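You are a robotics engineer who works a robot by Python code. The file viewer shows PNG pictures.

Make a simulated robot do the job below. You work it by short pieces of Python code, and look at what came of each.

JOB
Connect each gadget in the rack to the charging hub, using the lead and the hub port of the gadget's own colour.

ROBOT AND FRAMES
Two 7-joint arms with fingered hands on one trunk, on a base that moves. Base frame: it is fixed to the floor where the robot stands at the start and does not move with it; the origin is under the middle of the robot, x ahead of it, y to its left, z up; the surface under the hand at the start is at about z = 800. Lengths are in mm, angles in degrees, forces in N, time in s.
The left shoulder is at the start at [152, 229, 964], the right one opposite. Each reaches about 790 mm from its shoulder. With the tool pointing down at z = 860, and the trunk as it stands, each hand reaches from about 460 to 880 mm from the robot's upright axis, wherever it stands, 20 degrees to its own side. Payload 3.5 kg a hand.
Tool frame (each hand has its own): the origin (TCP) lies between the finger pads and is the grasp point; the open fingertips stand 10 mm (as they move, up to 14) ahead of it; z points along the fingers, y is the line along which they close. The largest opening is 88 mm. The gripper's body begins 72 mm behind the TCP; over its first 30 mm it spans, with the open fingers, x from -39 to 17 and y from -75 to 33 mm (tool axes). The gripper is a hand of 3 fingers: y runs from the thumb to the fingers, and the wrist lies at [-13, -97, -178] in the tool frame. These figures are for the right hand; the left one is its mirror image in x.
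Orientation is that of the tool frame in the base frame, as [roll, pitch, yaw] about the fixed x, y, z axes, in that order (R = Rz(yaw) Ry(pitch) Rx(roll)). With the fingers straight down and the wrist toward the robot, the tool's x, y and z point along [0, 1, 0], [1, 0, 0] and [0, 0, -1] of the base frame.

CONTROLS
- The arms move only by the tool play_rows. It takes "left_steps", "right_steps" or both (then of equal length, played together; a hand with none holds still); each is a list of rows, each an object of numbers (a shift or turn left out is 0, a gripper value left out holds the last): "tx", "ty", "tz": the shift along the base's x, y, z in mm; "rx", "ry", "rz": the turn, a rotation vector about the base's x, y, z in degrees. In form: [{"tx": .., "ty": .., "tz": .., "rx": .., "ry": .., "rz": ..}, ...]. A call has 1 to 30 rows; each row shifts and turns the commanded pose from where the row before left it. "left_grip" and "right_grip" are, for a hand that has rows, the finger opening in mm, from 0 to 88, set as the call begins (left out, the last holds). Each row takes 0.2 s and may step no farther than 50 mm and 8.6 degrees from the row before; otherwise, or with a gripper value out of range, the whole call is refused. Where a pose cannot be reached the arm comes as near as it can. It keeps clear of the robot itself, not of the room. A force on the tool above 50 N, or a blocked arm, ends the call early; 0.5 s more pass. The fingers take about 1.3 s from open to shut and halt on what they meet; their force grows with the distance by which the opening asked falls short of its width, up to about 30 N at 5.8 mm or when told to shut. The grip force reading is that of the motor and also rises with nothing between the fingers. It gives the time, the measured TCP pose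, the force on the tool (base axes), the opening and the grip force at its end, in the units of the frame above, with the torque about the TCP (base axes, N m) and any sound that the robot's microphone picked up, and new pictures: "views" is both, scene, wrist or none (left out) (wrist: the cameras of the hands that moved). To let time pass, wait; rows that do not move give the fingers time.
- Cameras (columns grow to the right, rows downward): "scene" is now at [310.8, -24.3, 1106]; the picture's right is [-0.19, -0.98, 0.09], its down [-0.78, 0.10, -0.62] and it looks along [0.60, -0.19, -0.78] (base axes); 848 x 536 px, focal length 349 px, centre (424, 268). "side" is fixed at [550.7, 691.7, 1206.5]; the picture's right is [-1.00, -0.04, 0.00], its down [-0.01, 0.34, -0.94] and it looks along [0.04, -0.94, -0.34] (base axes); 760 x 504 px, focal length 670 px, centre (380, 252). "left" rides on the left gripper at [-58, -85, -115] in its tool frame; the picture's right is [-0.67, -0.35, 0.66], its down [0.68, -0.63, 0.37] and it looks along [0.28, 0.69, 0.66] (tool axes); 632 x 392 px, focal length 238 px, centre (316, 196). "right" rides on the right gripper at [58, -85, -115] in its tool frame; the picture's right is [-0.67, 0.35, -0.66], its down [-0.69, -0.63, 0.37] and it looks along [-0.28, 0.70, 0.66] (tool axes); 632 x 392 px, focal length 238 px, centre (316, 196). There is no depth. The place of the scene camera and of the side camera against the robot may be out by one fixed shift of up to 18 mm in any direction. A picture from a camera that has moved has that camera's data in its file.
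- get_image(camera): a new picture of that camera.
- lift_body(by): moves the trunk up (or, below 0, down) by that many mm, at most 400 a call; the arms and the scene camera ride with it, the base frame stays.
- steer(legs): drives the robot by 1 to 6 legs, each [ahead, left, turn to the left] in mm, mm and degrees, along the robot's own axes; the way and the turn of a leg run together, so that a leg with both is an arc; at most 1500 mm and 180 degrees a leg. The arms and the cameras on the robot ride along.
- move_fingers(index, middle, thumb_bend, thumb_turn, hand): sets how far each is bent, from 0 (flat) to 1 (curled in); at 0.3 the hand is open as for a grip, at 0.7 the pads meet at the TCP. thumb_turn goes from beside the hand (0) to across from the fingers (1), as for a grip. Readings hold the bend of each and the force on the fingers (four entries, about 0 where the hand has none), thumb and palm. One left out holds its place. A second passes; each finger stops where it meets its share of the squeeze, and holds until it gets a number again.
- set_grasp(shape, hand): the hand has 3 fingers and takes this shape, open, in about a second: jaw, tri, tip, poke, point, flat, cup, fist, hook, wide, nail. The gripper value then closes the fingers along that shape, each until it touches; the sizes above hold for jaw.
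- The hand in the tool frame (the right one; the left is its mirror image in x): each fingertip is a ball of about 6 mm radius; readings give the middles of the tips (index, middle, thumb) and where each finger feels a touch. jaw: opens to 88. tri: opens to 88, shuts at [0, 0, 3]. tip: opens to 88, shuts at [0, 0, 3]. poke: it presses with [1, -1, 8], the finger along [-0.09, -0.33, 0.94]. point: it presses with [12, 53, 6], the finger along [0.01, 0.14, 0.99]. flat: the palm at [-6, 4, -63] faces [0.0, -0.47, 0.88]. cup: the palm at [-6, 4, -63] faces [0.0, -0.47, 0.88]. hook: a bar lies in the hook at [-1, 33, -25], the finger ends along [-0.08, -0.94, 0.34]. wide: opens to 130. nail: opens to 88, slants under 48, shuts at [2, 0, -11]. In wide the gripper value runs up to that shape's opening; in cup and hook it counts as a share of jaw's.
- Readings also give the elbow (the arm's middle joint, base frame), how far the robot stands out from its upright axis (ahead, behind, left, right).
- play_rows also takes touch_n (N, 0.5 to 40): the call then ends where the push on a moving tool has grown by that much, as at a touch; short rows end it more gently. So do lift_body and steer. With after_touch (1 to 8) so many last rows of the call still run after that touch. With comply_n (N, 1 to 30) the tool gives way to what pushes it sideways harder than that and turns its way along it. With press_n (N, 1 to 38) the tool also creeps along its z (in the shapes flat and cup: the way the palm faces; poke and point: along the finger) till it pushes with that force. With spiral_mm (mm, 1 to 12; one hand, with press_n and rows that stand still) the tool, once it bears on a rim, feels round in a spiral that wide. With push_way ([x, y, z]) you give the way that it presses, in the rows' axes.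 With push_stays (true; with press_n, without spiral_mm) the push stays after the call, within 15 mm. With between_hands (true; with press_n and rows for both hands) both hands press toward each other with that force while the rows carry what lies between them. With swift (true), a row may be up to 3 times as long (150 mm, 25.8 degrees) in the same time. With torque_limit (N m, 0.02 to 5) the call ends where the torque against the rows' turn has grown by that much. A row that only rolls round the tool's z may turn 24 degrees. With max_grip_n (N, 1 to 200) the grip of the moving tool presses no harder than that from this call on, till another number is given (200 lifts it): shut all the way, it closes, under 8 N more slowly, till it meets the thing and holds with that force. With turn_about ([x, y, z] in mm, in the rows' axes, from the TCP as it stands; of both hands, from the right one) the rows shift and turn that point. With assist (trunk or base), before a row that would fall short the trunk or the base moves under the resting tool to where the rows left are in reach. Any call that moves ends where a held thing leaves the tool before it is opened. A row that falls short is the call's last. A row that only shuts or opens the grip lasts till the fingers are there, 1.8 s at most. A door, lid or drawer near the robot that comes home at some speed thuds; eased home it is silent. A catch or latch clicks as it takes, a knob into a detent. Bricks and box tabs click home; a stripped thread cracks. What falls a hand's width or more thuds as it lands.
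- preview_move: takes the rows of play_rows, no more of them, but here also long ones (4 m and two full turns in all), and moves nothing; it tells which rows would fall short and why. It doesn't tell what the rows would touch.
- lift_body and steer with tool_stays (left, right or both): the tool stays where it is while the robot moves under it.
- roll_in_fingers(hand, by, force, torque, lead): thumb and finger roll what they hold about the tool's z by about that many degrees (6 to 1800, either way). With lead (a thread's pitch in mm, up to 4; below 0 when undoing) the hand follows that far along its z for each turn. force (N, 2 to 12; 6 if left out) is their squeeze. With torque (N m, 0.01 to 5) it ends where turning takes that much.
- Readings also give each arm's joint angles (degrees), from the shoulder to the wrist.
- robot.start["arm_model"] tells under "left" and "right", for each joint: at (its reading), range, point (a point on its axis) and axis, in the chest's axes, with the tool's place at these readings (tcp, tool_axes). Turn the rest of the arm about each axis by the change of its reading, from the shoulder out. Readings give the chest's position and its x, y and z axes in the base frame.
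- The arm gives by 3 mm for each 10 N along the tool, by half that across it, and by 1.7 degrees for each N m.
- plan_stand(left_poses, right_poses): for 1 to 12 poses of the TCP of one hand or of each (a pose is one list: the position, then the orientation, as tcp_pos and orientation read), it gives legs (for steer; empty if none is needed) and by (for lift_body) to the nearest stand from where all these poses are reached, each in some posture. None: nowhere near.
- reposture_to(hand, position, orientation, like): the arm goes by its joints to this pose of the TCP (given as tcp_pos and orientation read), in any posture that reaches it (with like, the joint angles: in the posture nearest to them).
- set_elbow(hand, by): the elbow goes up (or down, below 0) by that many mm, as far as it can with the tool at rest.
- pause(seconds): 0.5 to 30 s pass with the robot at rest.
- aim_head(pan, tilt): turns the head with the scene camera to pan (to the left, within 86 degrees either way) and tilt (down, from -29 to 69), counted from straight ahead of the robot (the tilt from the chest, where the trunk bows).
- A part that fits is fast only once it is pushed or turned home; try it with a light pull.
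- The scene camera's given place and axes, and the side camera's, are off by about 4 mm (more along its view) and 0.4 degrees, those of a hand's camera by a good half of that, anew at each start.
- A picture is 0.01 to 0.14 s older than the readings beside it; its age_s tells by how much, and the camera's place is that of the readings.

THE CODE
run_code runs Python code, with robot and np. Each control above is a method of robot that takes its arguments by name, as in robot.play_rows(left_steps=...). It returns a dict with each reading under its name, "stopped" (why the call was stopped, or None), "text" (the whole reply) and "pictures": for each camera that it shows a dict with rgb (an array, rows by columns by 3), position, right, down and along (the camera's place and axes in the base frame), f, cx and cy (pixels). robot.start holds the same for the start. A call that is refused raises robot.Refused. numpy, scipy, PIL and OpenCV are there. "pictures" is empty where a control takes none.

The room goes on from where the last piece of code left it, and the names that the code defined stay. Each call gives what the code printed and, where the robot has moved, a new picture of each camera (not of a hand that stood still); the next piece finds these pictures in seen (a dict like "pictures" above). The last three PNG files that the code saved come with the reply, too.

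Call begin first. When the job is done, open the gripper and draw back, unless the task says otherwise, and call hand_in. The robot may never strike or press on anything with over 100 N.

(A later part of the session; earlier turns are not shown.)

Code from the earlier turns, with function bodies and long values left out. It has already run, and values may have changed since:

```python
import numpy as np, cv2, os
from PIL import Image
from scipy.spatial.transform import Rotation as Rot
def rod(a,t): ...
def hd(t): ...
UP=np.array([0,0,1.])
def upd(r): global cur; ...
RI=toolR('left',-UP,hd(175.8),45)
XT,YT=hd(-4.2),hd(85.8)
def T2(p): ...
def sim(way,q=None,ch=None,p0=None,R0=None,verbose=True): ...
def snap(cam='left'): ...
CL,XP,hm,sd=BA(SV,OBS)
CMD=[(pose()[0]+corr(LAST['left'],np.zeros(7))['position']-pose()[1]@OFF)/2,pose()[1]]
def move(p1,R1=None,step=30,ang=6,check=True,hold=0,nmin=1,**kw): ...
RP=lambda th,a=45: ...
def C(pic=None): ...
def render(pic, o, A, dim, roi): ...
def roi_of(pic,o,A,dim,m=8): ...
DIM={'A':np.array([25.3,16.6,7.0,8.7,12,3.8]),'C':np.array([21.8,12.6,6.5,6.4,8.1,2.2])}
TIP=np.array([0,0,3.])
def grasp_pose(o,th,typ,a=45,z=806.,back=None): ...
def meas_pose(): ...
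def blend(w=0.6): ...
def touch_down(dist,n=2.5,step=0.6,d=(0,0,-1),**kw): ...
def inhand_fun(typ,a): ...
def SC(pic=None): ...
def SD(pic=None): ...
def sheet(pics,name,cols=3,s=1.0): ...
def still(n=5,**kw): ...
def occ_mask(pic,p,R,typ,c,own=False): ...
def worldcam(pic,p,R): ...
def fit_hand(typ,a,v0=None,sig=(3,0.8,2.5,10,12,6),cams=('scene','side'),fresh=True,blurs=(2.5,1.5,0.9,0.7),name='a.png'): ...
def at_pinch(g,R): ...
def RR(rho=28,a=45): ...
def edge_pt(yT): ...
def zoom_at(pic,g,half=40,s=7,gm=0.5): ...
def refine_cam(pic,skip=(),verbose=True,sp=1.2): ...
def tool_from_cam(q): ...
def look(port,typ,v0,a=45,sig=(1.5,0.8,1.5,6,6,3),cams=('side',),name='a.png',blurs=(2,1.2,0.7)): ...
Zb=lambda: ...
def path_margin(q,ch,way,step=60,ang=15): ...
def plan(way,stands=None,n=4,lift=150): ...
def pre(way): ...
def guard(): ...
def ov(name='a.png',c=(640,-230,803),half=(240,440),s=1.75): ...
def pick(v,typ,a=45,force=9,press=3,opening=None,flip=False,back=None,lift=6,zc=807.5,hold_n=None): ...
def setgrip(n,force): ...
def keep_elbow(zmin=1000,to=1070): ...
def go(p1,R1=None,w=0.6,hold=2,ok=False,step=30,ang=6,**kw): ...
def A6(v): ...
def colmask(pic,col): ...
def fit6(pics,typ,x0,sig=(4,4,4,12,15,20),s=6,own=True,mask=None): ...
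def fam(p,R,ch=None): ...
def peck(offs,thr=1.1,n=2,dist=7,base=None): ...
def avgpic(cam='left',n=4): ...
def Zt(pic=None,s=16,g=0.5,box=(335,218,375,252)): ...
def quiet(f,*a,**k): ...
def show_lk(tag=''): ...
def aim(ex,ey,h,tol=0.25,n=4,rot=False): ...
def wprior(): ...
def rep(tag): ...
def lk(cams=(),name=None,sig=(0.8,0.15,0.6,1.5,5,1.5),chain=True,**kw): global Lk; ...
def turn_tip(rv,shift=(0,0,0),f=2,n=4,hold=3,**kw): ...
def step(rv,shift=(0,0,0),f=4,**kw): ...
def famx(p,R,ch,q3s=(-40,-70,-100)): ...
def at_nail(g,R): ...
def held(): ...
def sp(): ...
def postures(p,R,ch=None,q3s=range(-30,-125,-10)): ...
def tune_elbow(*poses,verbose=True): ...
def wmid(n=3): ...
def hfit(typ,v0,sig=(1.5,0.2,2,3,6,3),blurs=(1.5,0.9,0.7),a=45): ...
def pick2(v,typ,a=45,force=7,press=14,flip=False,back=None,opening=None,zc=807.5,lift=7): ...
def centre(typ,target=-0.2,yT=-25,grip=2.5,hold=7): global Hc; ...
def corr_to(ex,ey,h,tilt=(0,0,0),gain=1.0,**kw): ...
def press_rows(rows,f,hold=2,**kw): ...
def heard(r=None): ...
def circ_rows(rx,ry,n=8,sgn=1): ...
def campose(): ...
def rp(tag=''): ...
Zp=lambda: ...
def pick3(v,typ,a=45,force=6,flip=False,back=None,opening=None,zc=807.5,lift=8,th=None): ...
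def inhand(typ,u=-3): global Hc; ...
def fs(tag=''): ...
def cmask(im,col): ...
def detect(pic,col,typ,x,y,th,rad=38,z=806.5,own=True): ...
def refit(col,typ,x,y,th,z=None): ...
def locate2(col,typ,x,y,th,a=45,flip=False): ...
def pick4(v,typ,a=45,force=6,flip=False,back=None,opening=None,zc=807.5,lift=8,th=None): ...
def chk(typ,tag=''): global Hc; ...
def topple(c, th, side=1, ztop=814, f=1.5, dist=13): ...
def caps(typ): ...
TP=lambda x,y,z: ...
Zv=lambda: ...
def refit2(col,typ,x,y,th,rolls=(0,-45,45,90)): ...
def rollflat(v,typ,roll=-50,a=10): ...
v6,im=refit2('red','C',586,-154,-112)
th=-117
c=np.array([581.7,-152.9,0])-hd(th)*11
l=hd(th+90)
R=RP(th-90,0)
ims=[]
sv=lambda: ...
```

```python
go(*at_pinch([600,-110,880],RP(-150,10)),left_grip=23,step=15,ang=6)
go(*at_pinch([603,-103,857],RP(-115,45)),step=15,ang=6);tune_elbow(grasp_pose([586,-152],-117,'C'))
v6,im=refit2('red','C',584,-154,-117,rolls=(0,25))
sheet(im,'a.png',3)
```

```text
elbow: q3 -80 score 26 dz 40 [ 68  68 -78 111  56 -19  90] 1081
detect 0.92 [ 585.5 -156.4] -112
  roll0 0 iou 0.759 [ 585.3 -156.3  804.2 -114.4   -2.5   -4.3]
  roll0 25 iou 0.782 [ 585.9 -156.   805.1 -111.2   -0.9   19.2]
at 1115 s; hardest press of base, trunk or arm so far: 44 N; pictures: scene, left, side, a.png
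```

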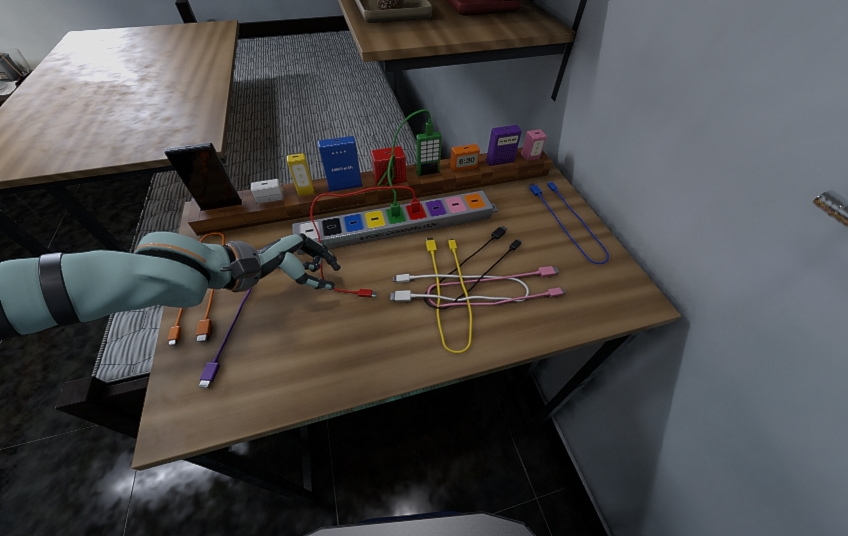

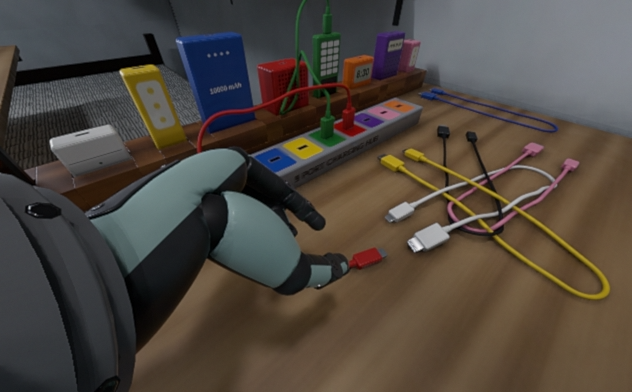

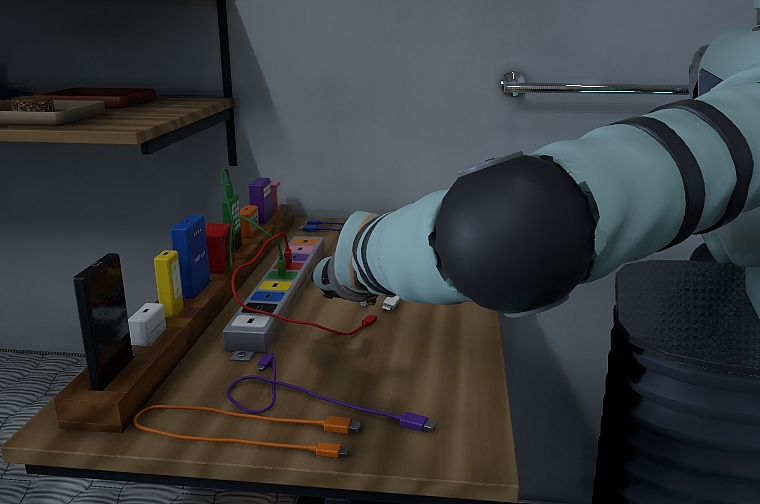

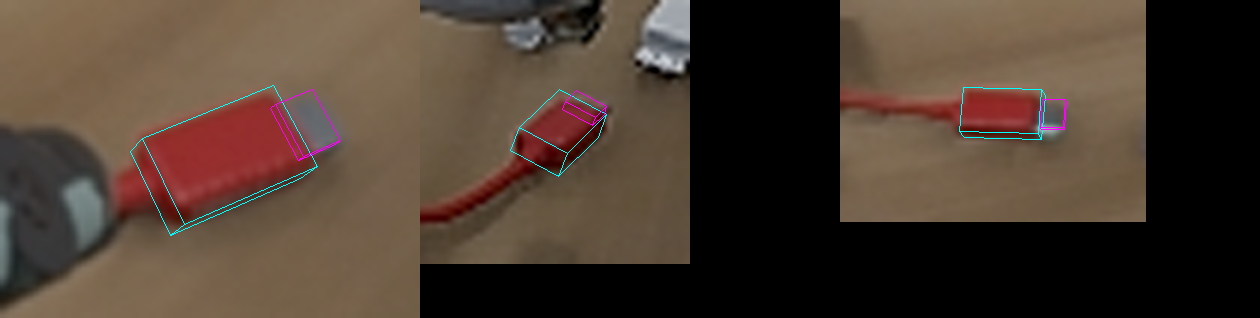

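```python
v=np.array([585.6,-156.1,804.5,-112.5])
pick4(v,'C',a=0,force=10);w0=wmid(3)
Hc=hfit('C',[0.8,w0,-3.5,0,0,0],sig=(1.5,0.2,2,4,6,3),blurs=(2,1.2,0.7),a=0);print(Hc['v'].round(1),cur.get('left_touch'));ims=[Zv()]+Hc['ims']
still(10);fs();Hc=hfit('C',Hc['v'],a=0);print(Hc['v'].round(1))
sheet(ims+[Zv()],'a.png',3)
```

```text
down: pinch z 808.0 [-0.06, -0.23, 0.93] [0.9, 0.1, 0.0, 0.0, 0.0, 0.1]
shut t 1127.1 ff 8.6 8.6 gf 9.9 w 11.2 tips [-1.6, 8.9, 3.5] [-0.4, -11.6, 2.4] bend [0.67, 1.0, 0.64, 1.0]
[0.15, 0.41, -0.19]
lifted t 1128.3 ff 8.6 8.5 gf 9.8 w 11.2 tips [-1.6, 8.9, 3.5] [-0.4, -11.6, 2.4] bend [0.67, 1.0, 0.64, 1.0]
[ 0.9 -1.1 -3.1 -6.  -0.9  0.6] [[0.2, 4.7, 2.9], None, [0.2, -8.1, 2.1]]
 t 1131.2 ff 8.2 8.1 gf 10.7 w 10.0 tips [-1.6, 8.9, 3.5] [-0.4, -11.6, 2.4] bend [0.67, 1.0, 0.64, 1.0]
[ 1.  -1.  -3.2 -7.4 -1.4  1.2]
at 1131 s; hardest press of base, trunk or arm so far: 44 N; pictures: scene, left, side, a.png
```

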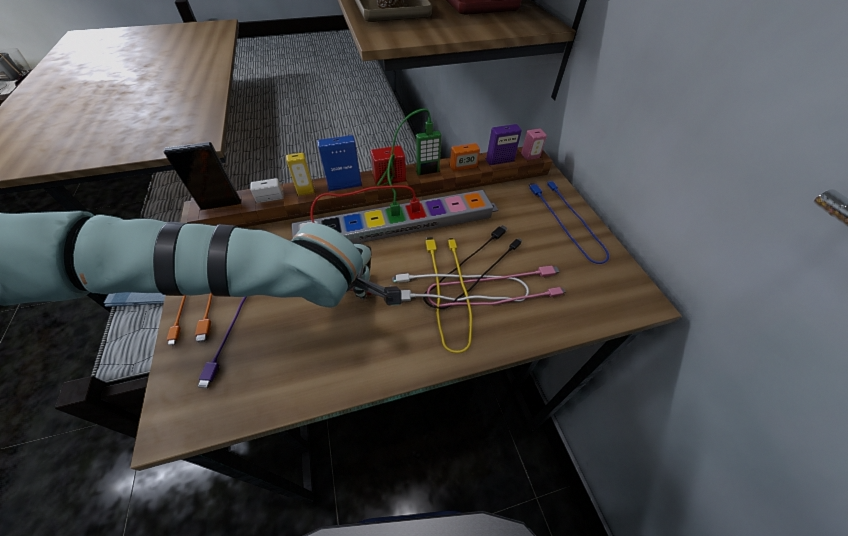

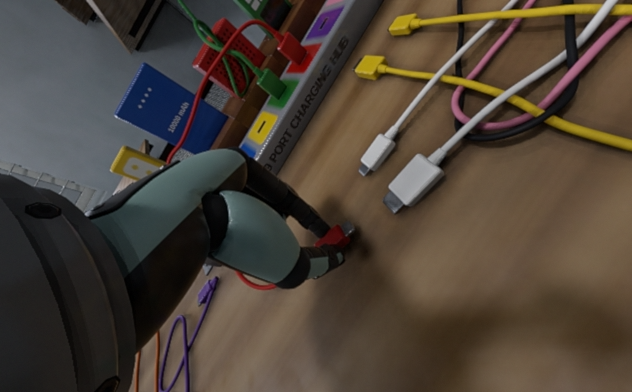

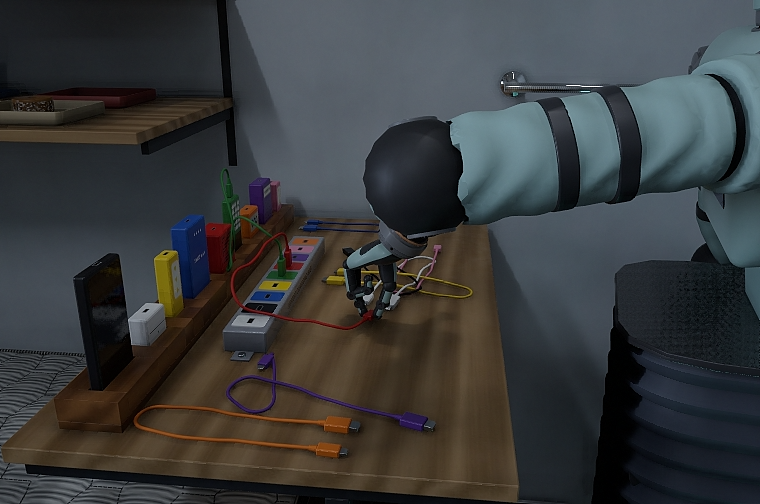

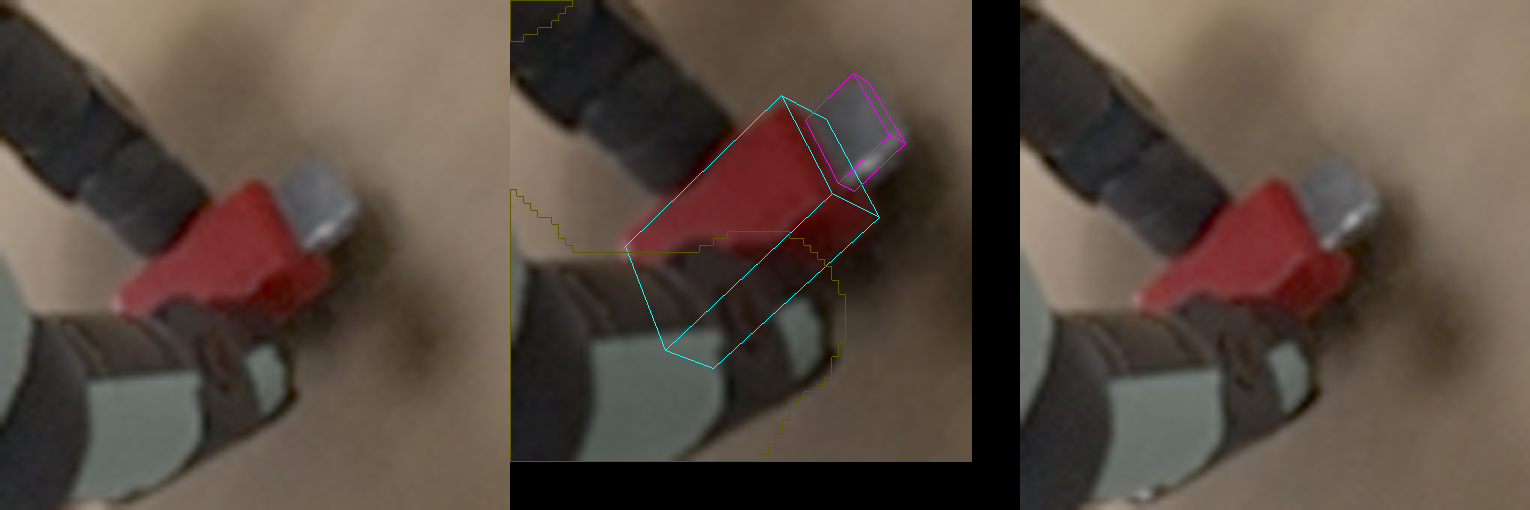

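```python
def chk(typ,tag='',a=45,du=0):
    global Hc
    v=Hc['v'];Hc=hfit(typ,np.r_[v[0],v[1],v[2]+du,v[3]*0.5,v[4]*(0.5 if a!=45 else 1),v[5]*0.7],a=a);f=cur['left_fingertips']
    print(tag,'t',cur['time_s'],'ff',cur['left_finger forces'][0],'gf',cur['left_grasp_force'],'w',cur['left_width'],'hand',Hc['v'].round(1),'tips',f[0],f[2]);return Hc['v']
def centre2(typ,yT=-25,grip=2.5,hold=8,aend=45,target=-0.3):
    R0,uc=RR(28,0);ge=edge_pt(yT);wv=R0[:,1];T=DIM[typ][2]/2;ims=[];v=Hc['v']
    G=lambda u: ge+uc*(T-u)-wv*(v[1]-0.5)
    go(CMD[0]*[1,1,0]+[0,0,max(850,CMD[0][2])],step=6,hold=0,w=0)
    go(*at_pinch(G(v[2])+uc*16,R0),step=12,ang=5,hold=1);v=chk(typ,'over',0);ims.append(Zv())
    if v[2]<-5.5: raise RuntimeError('creeping')
    go(*at_pinch(G(v[2])+uc*3,R0),step=4,w=0.3,hold=1)
    r=touch_down(7,n=1.5,step=0.6,d=-uc);gc=CMD[0]+R0@TIP;print('contact at',round((gc-G(v[2]))@uc,1))
    still(5,left_grip=0,max_grip_n=grip);ims.append(Zv());v=chk(typ,'loose',0)
    need=target-v[2];n=4
    for i in range(1,n+1):
        a=aend*i/n;Ra=RR(28,a)[0]
        move(*at_pinch(gc-uc*(need*i/n+0.6),Ra),ang=3,step=1,hold=2,views='wrist')
        F=np.array(cur['left_mean force'])@uc;v=chk(typ,'a %d F %.1f'%(a,F),a,0.5);ims.append(Zv())
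        if F>9: print('too hard');break
    return ims
ims=centre2('C')
sheet(ims,'a.png',3)
```

```text
over t 1136.0 ff 8.2 gf 9.9 w 10.0 hand [  0.7  -0.9  -4.  -13.3   0.7   4. ] tips [-1.6, 8.9, 3.5] [-0.8, -13.0, 2.8]
contact at -0.3
loose t 1140.2 ff 2.4 gf 2.4 w 10.0 hand [  0.5  -0.9  -4.1 -14.3   2.8   5. ] tips [-1.3, 8.6, 1.9] [0.2, -13.8, 1.3]
a 11 F 2.0 t 1141.4 ff 2.3 gf 2.6 w 10.6 hand [ 0.7 -0.8 -3.  -8.2 -1.2  0.7] tips [-1.3, 8.6, 1.9] [0.2, -13.8, 1.3]
a 22 F 1.5 t 1142.9 ff 2.1 gf 2.4 w 10.7 hand [ 1.3 -0.7 -2.2 -9.  -1.9 -0.6] tips [-1.3, 8.6, 1.9] [0.2, -13.8, 1.3]
a 33 F 2.2 t 1144.1 ff 2.7 gf 1.9 w 10.8 hand [  1.   -0.8  -0.6 -10.   -2.5  -2.1] tips [-1.3, 8.6, 1.9] [-0.9, -13.2, 2.1]
a 45 F 2.2 t 1145.5 ff 2.0 gf 2.9 w 10.8 hand [  1.2  -0.7  -0.4 -11.6  -3.2  -3.6] tips [-1.3, 8.6, 1.9] [-0.9, -13.2, 2.1]
at 1145 s; hardest press of base, trunk or arm so far: 44 N; pictures: scene, left, side, a.png
```

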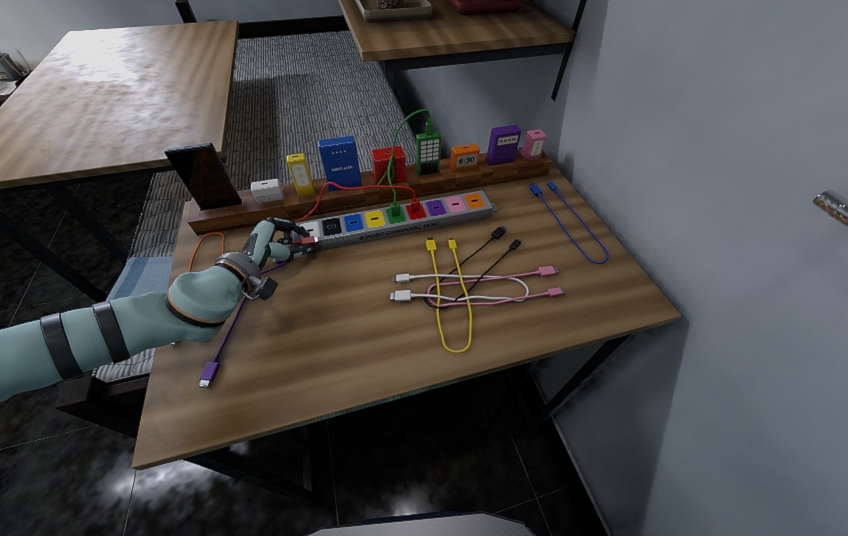

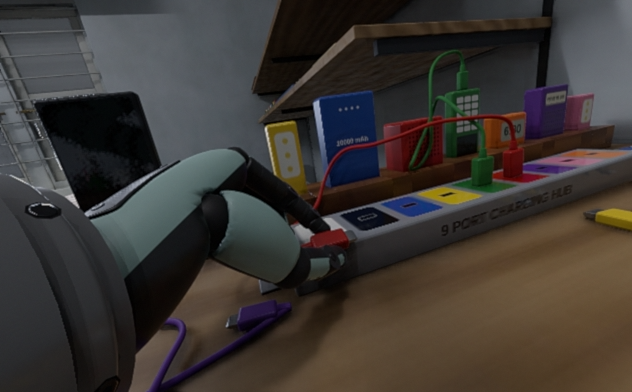

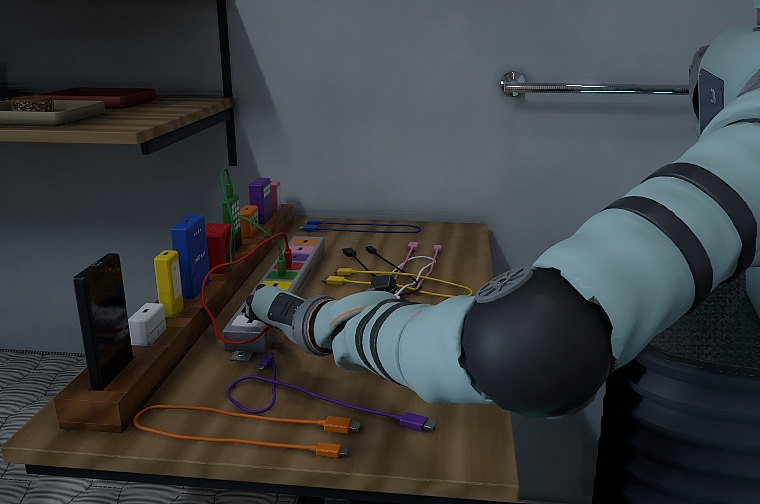

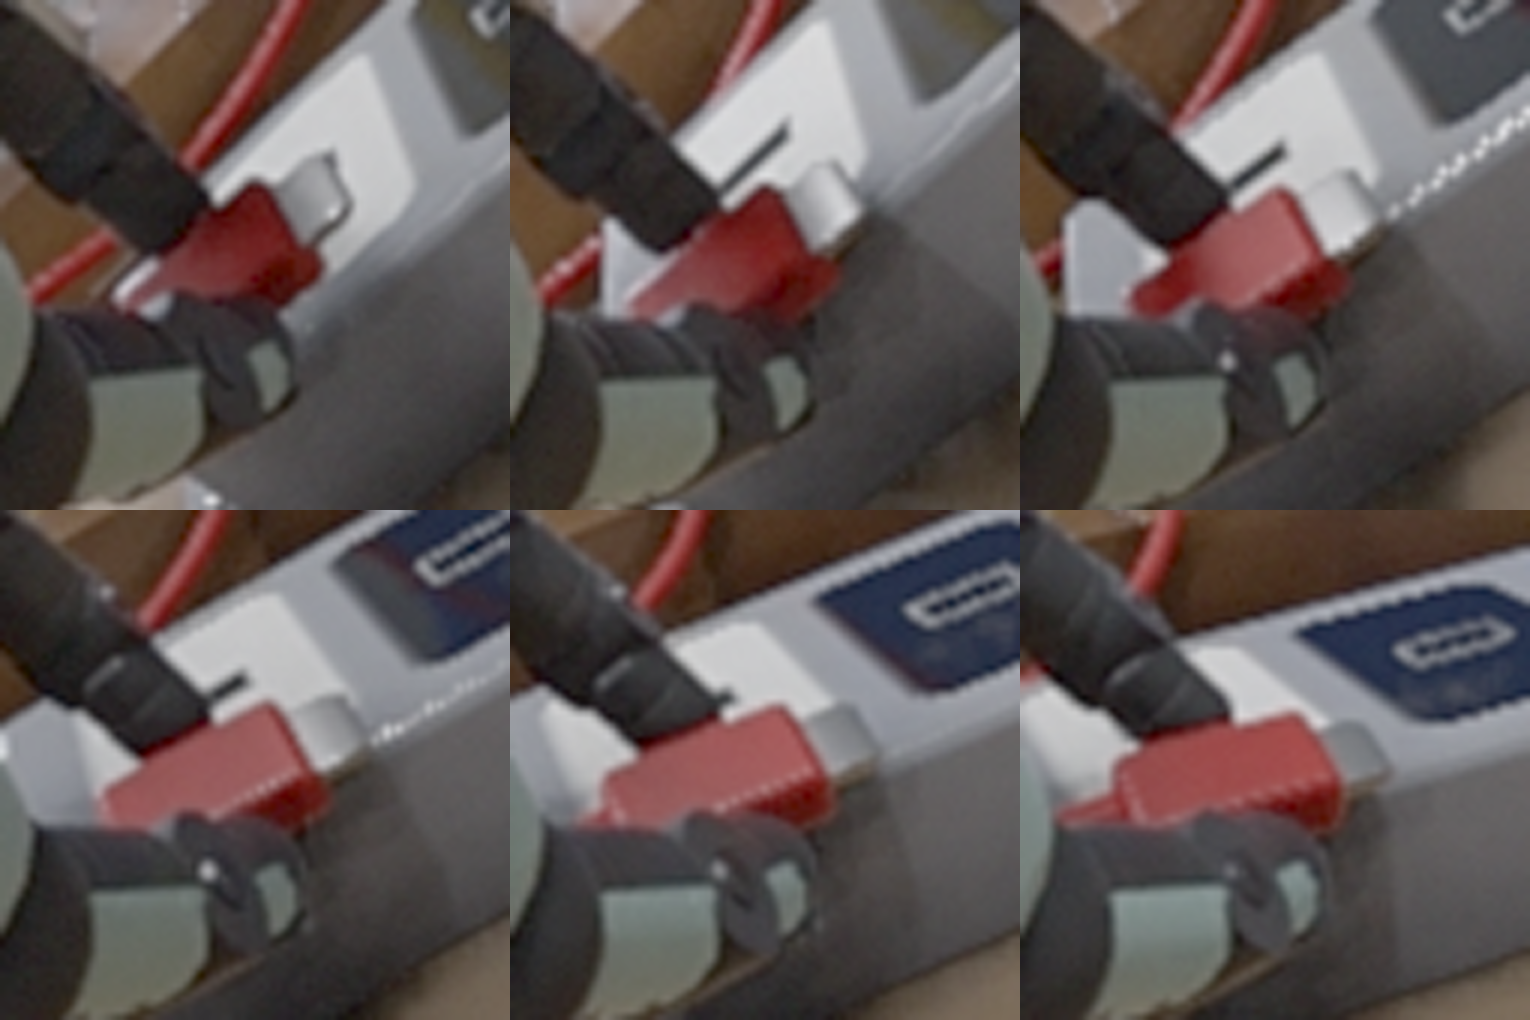

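```python
uc=RR(28)[1]
still(6,left_grip=0,max_grip_n=8);chk('C','tight')
go(CMD[0]+uc*14,step=3);chk('C','off')
go(*at_pinch([650,-110,900],RP(-100,45)),step=12,ang=4);v=chk('C')
port='gred';Rin=RI
tune_elbow(at_pinch(XP[port]+[0,0,30],Rin),tuple(CMD))
w0=wmid(3);H=fit_hand('C',45,v0=np.r_[v[0],w0,v[2],0,v[4],0],sig=(2,0.4,2,8,8,4))
```

```text
tight t 1146.7 ff 6.4 gf 8.2 w 8.8 hand [ 1.4 -0.7  0.  -9.9 -3.1 -5.2] tips [-2.7, 8.6, 4.3] [-0.7, -12.5, 2.0]
off t 1148.3 ff 6.7 gf 7.7 w 8.7 hand [ 1.3 -0.6 -0.  -6.8 -5.9 -5.1] tips [-2.7, 8.6, 4.3] [-0.7, -12.5, 2.0]
 t 1150.4 ff 6.5 gf 7.9 w 8.7 hand [ 2.2 -0.5  0.4 -8.1 -6.4 -4.6] tips [-2.7, 8.6, 4.3] [-1.6, -12.7, 1.8]
elbow: q3 -80 score 42 dz -23 [ 77  68 -81 112  41 -32 126] 1111
in hand d,w,u,roll,pitch,yaw [ 1.9 -0.9  1.  -8.8 -8.4 -2.6] sd [0.2 0.3 0.4 1.3 1.  0.9] shift [-0.2 -0.3  0.3] tip [-16.   -1.5  14. ]
at 1152 s; hardest press of base, trunk or arm so far: 44 N; pictures: scene, left, side, a.png
```

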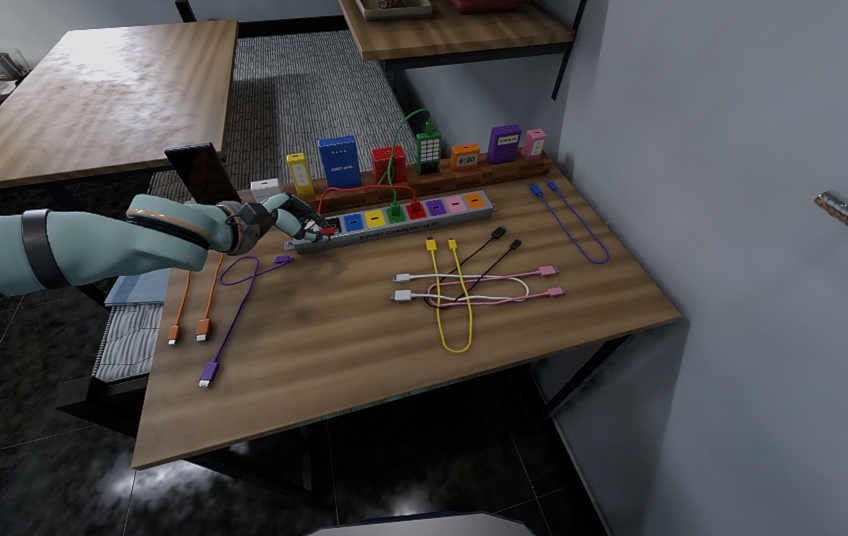

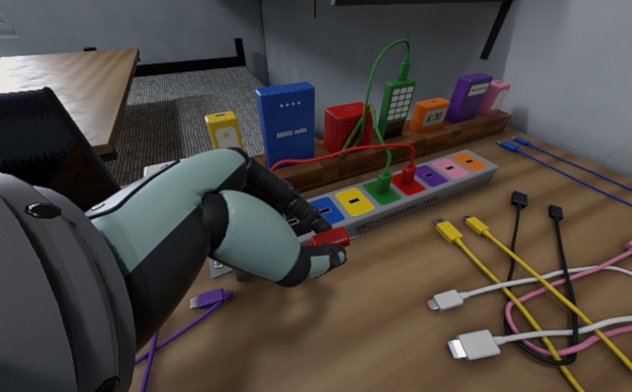

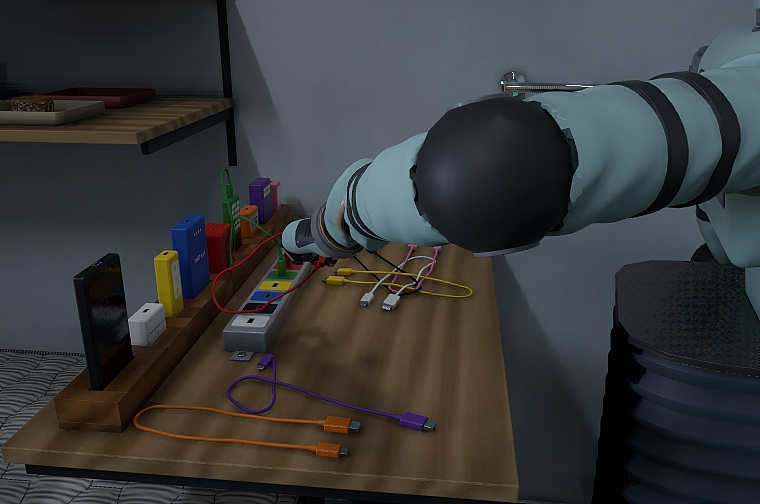

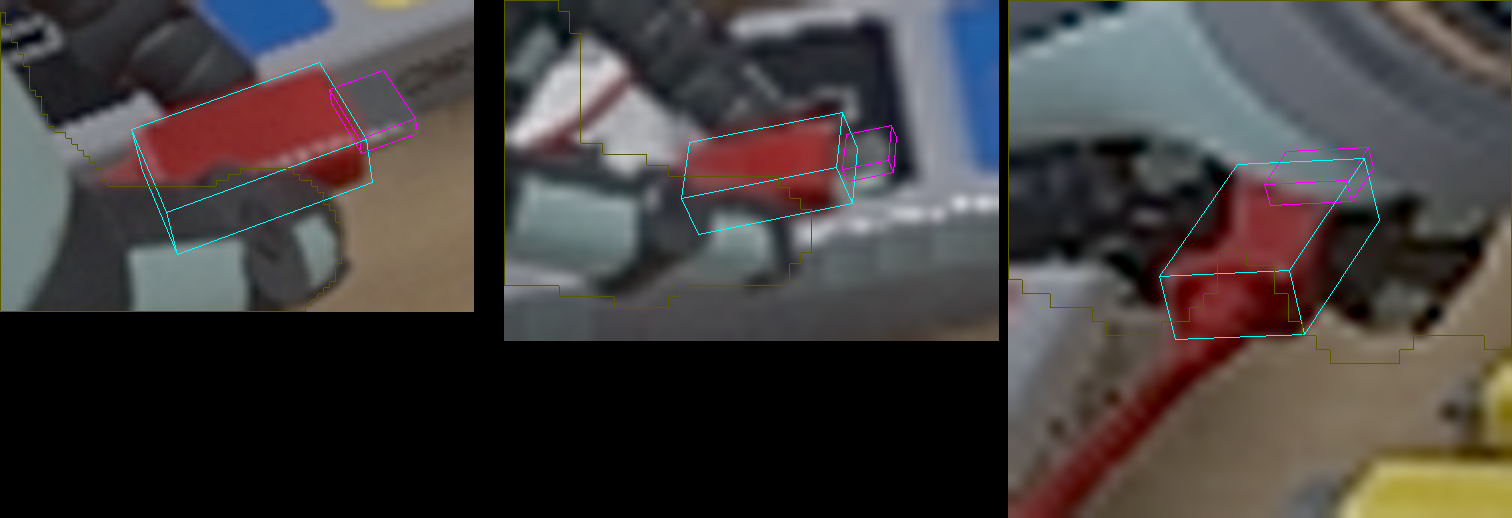

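```python
Hc['v']=H['v'].copy()
go(*at_pinch([720,-220,990],Rin),step=12,ang=5);sp();chk('C')
tune_elbow(at_pinch(XP[port]+[0,0,25],Rin))
go(*at_pinch(XP[port]+XT*2+YT*6+[0,0,85],Rin),step=10,ang=4);sp();v=chk('C')
go(*at_pinch(XP[port]+XT*2+YT*4+[0,0,42],Rin),step=5,ang=4);sp();v=chk('C')
Lk=look(port,'C',np.r_[v[0],-0.9,v[2:]],sig=(1.5,0.3,1.5,5,6,3),cams=('side',))
```

```text
t 1158.3 p [ 718. -221.  992.] F [0.03, 0.26, -0.44] w 8.8 ff 6.5 q [ 127   39 -123   90   47  -18   41] elb 1275
 t 1158.3 ff 6.5 gf 8.1 w 8.8 hand [ 1.9 -0.8  0.9 -8.5 -9.3 -0.5] tips [-2.7, 8.6, 4.3] [-2.3, -12.4, 1.1]
elbow: q3 -80 score 42 dz -120 [ 98  45 -81  90  66 -45   5] 1162
t 1164.8 p [ 831. -256.  982.] F [0.2, 0.1, -0.17] w 8.0 ff 6.7 q [ 97  25 -74  43  97 -38 -45] elb 1125
 t 1164.8 ff 6.7 gf 8.2 w 8.0 hand [ 1.3 -0.6  0.3 -3.8 -7.4 -4.3] tips [-2.7, 8.6, 4.3] [0.3, -10.8, 2.0]
t 1167.6 p [ 831. -257.  940.] F [0.21, 0.12, 0.2] w 7.7 ff 7.5 q [ 93  23 -74  41  94 -34 -48] elb 1105
 t 1167.6 ff 7.5 gf 7.9 w 7.7 hand [ 1.6 -0.5 -0.9 -4.7 -7.9 -3.8] tips [-1.0, 8.7, 3.8] [-0.3, -12.3, 1.2]
cam fix [ 0.3 -0.3 -1.3] 3 rms 0.03
hand [ 1.5 -0.8 -0.6 -2.6 -7.3 -3.9] shift [-0.4 -0.1  0.1] | tip-port (x,y,z) [0.65, 6.83, 22.85] tilt [4.5 6.5 2.4] tool-cmd [ 0.3 -0.2 -0.7]
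at 1168 s; hardest press of base, trunk or arm so far: 44 N; pictures: scene, left, side, a.png
```

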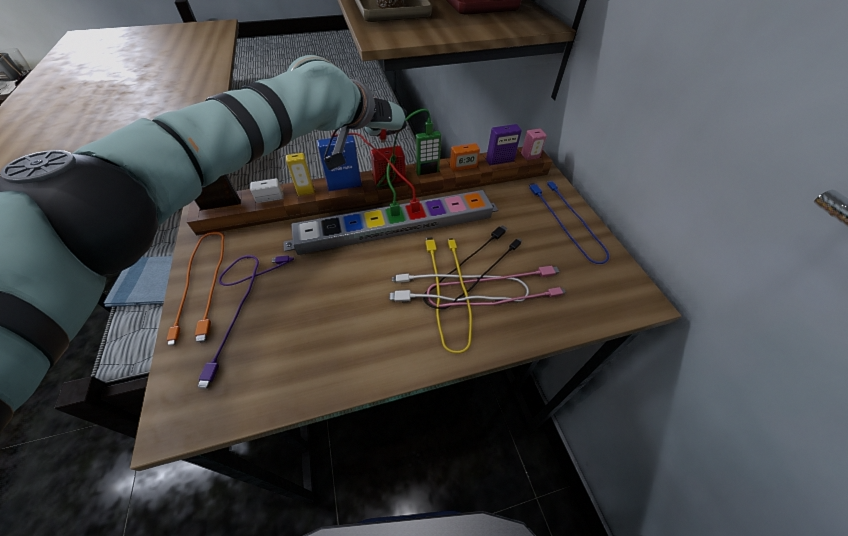

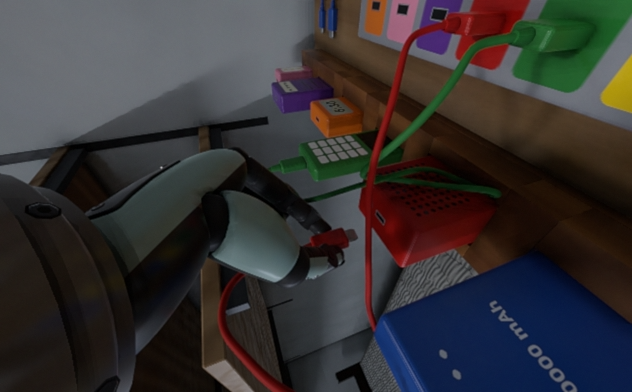

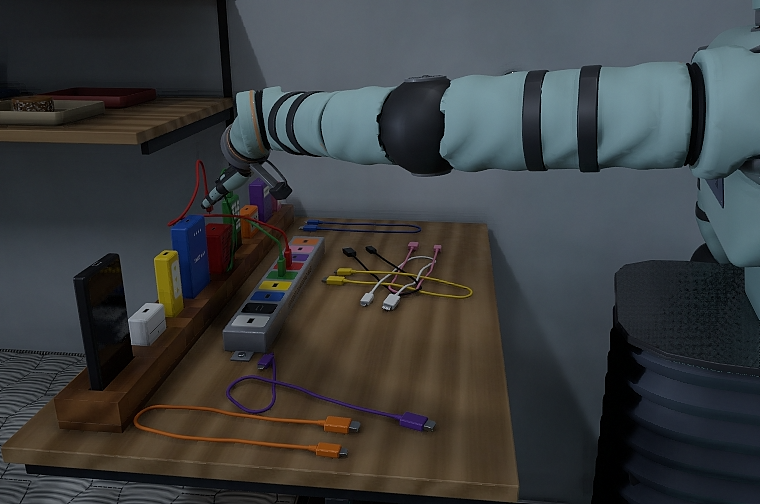

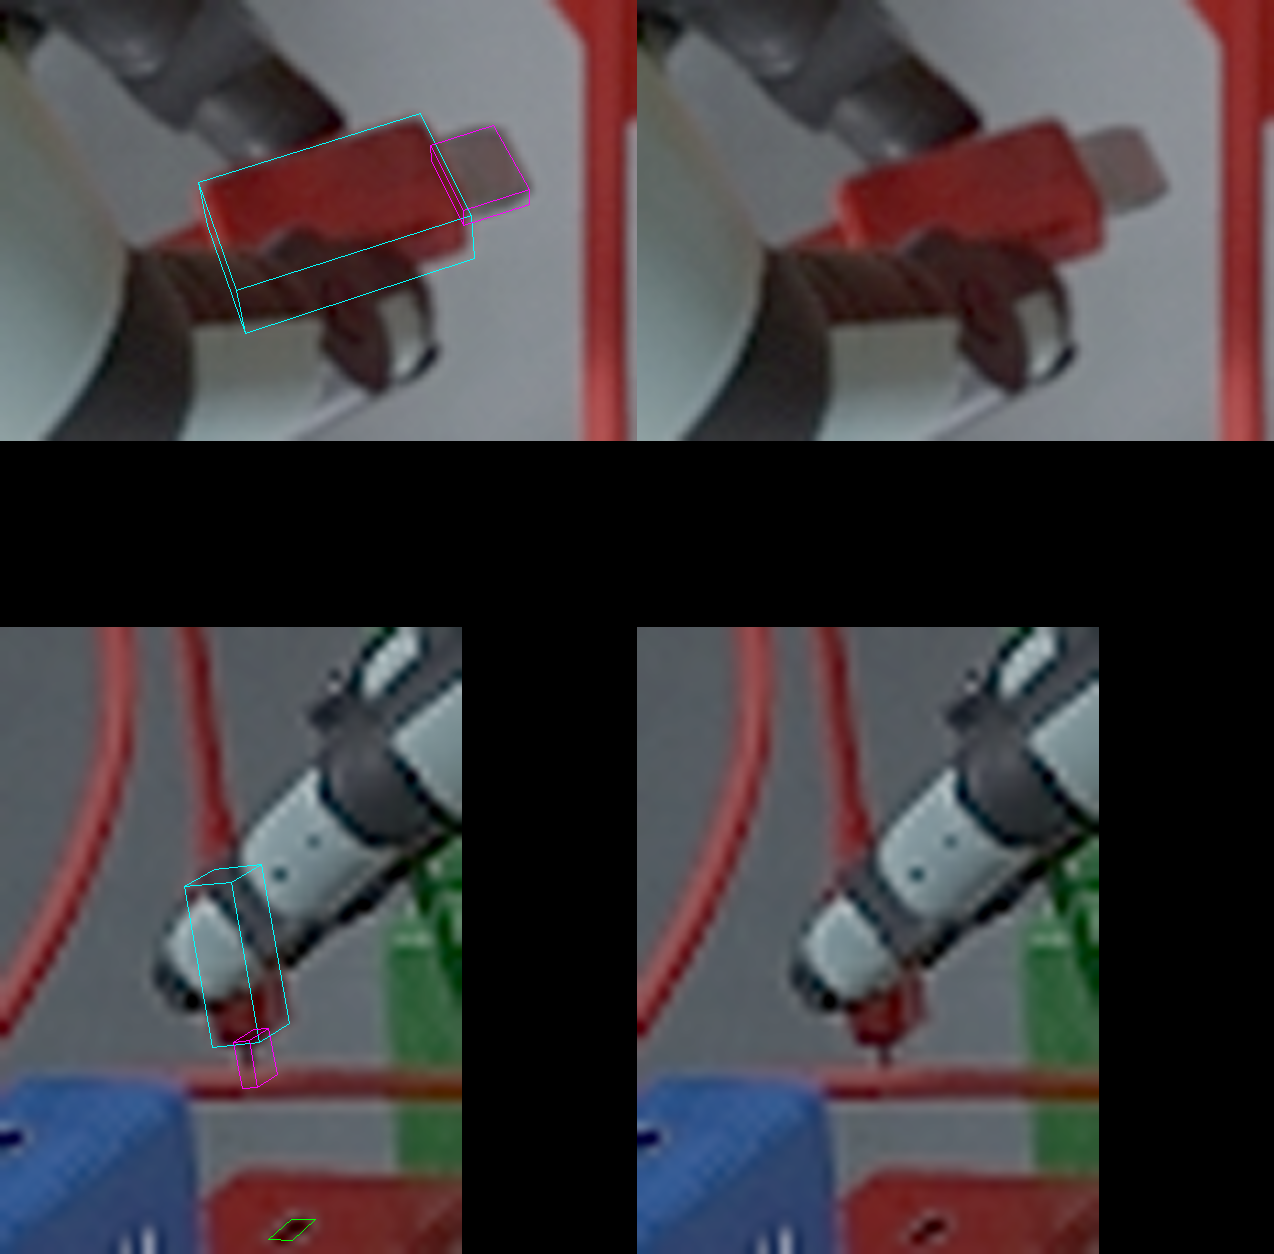

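```python
W0=[-0.8];VREF=Lk['v'].copy()
def corr_to(ex,ey,h,rv=(0,0,0),**kw):
    dR=Rot.from_rotvec(np.radians(rv)).as_matrix()
    pn=XP[Lk['port']]+XT*ex+YT*ey+UP*h-dR@(Lk['tip']-Lk['p'])
    return move(CMD[0]+pn-Lk['p'],dR@CMD[1],step=4,ang=3,hold=3,views='wrist',**kw)
def tip_fixed():
    # tool pose from the ports in view, plug as measured in free air
    p,R,n=campose();o,A,dim=inhand_fun(Lk['typ'],45)(VREF);tip=p+R@(o+A[:,0]*dim[3])
    Lk.update(p=p,R=R,tip=tip,e=T2(tip-XP[port]));print('  fixed e',Lk['e'].round(2).tolist(),n);return Lk['e']
def campose(skip=True):
    w=C(snap());w['position']=(w['position']+worldcam(w,*meas_pose())['position'])/2
    w,n=quiet(refine_cam,w,skip=(port,) if skip else ());return (*tool_from_cam(w),n)
corr_to(0,0,8,rv=(-3,-2,-2));lk(cams=('side',));show_lk();tip_fixed()
corr_to(0,0,3);lk(cams=('side',));show_lk();i1=Lk['ims'];tip_fixed()
sheet(i1,'a.png',2)
```

```text
e [1.07, 0.76, 7.78] tilt [0.9 4.2 0.6] hand [ 1.5 -0.7 -0.6 -2.9 -6.6 -3.5]
  fixed e [0.8, 0.8, 7.56] 2
 e [-0.04, -0.7, 3.32] tilt [-0.4  2.2  0.1] hand [ 1.3 -0.7 -0.7 -2.2 -4.5 -2.3]
  fixed e [-0.93, -0.73, 2.93] 3
at 1170 s; hardest press of base, trunk or arm so far: 44 N; pictures: scene, left, side, a.png
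```

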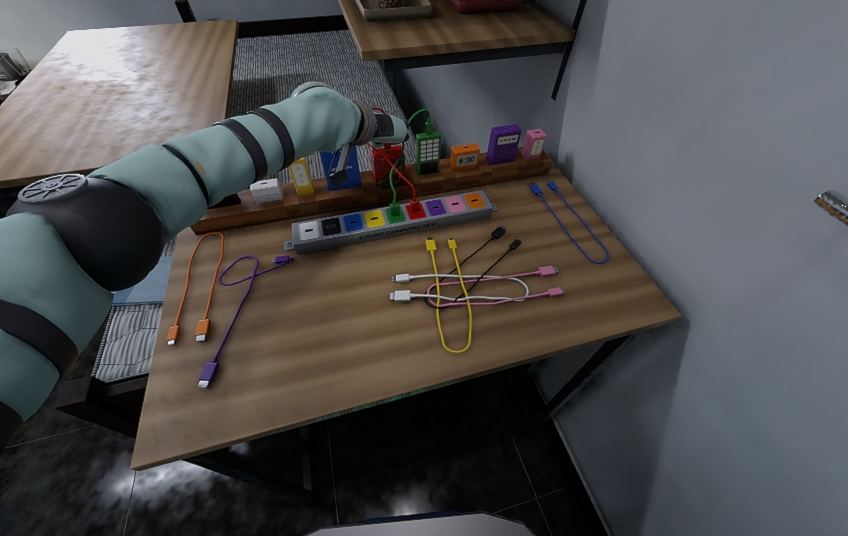

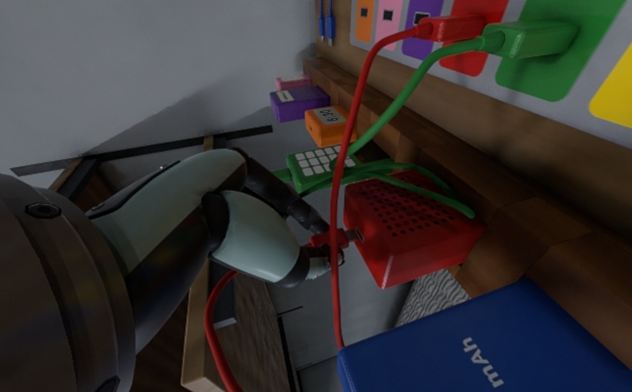

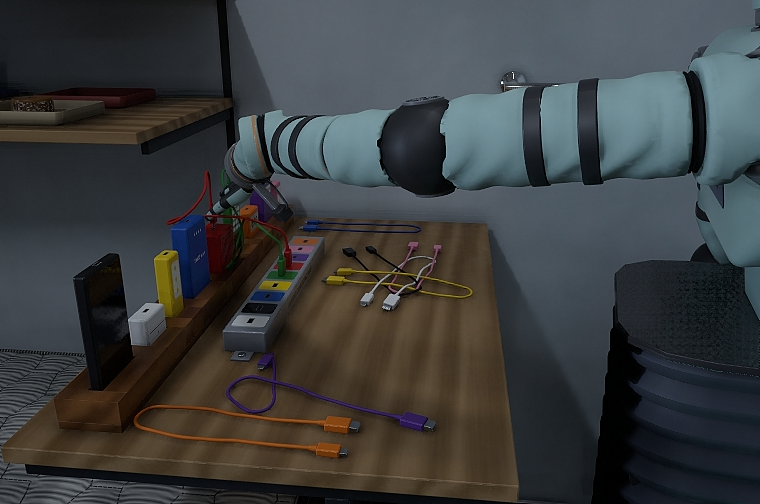

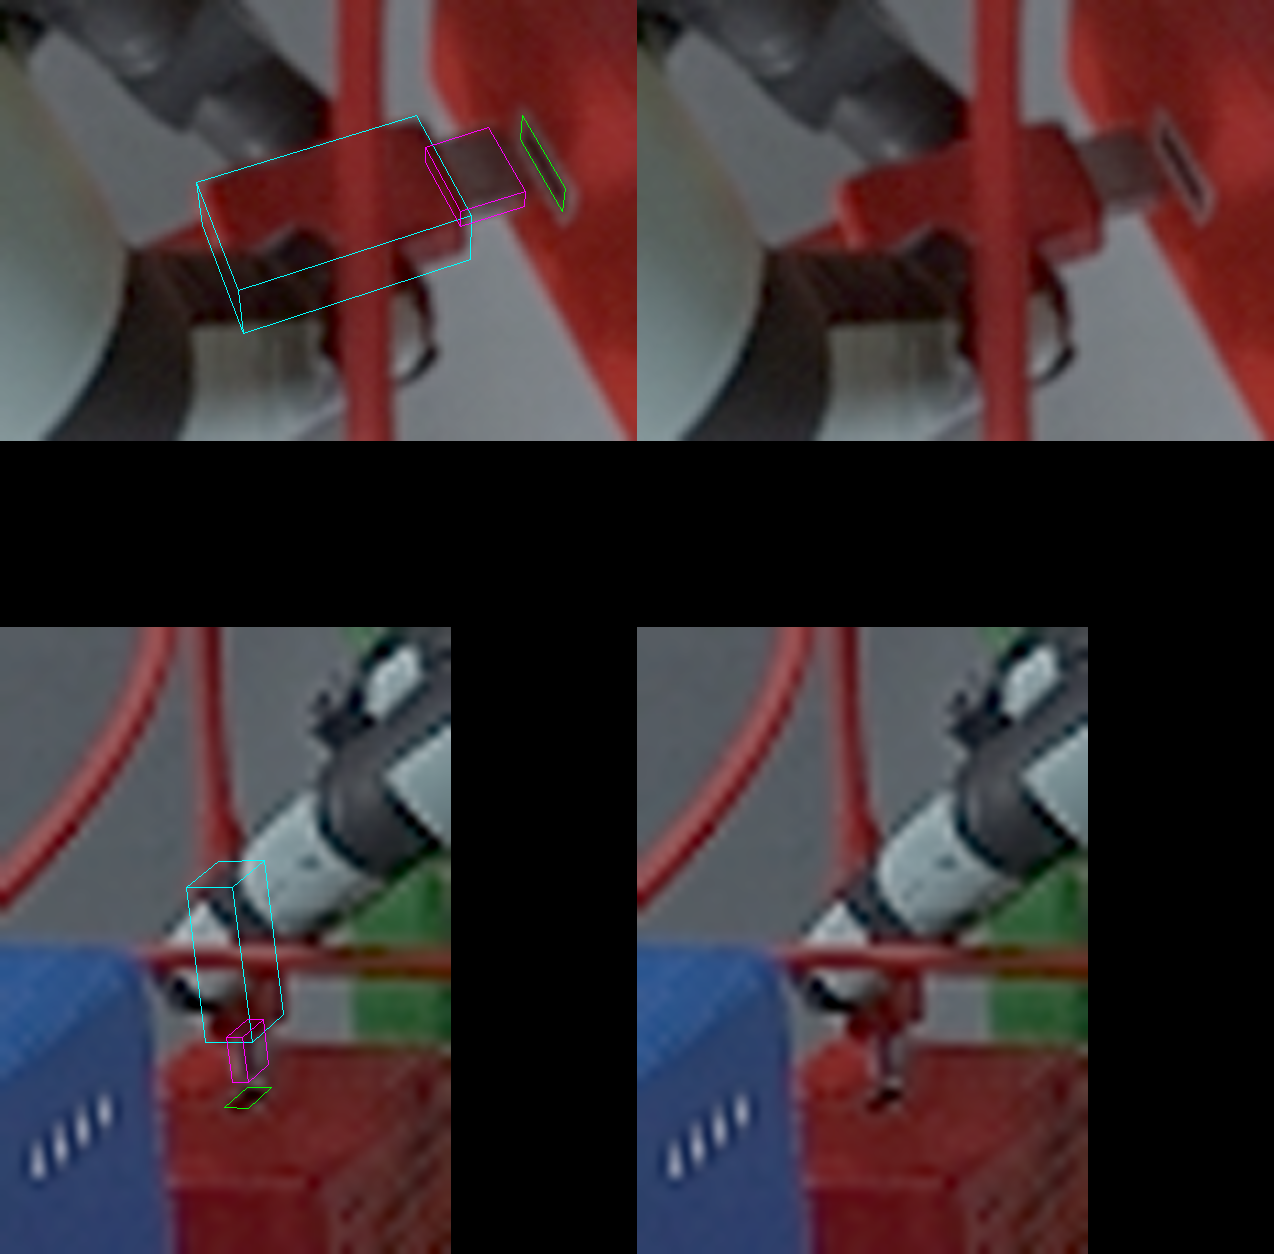

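```python
import inspect
print(port,W0,VREF,DIM,CMD)
Lk=look(port,'C',VREF,sig=(0.8,0.15,0.6,2,5,2),cams=('side',))
Image.fromarray(snap('scene')['rgb']).save('b.png')
Image.fromarray(snap()['rgb']).save('c.png')
```

```text
gred [-0.8] [ 1.5 -0.8 -0.6 -2.6 -7.3 -3.9] {'A': array([25.3, 16.6,  7. ,  8.7, 12. ,  3.8]), 'C': array([21.8, 12.6,  6.5,  6.4,  8.1,  2.2]), 'Cf': array([21.8,  6.5, 12.6,  6.4,  2.2,  8.1]), 'Af': array([25.3,  7. , 16.6,  8.7,  3.8, 12. ])} [array([ 827.9, -263. ,  920.4]), array([[ 0.7, -0.1,  0.7],
       [-0. , -1. , -0.1],
       [ 0.7,  0. , -0.7]])]
cam fix [ 0.1  0.4 -0.6] 4 rms 0.1
hand [ 1.2 -0.7 -0.7 -1.7 -3.7 -1.7] shift [-0.3 -0.1 -0. ] | tip-port (x,y,z) [0.27, -0.9, 3.35] tilt [-1.1  1.5 -0.4] tool-cmd [ 0.4  0.5 -1. ]
at 1170 s; hardest press of base, trunk or arm so far: 44 N; pictures: a.png, b.png, c.png
```

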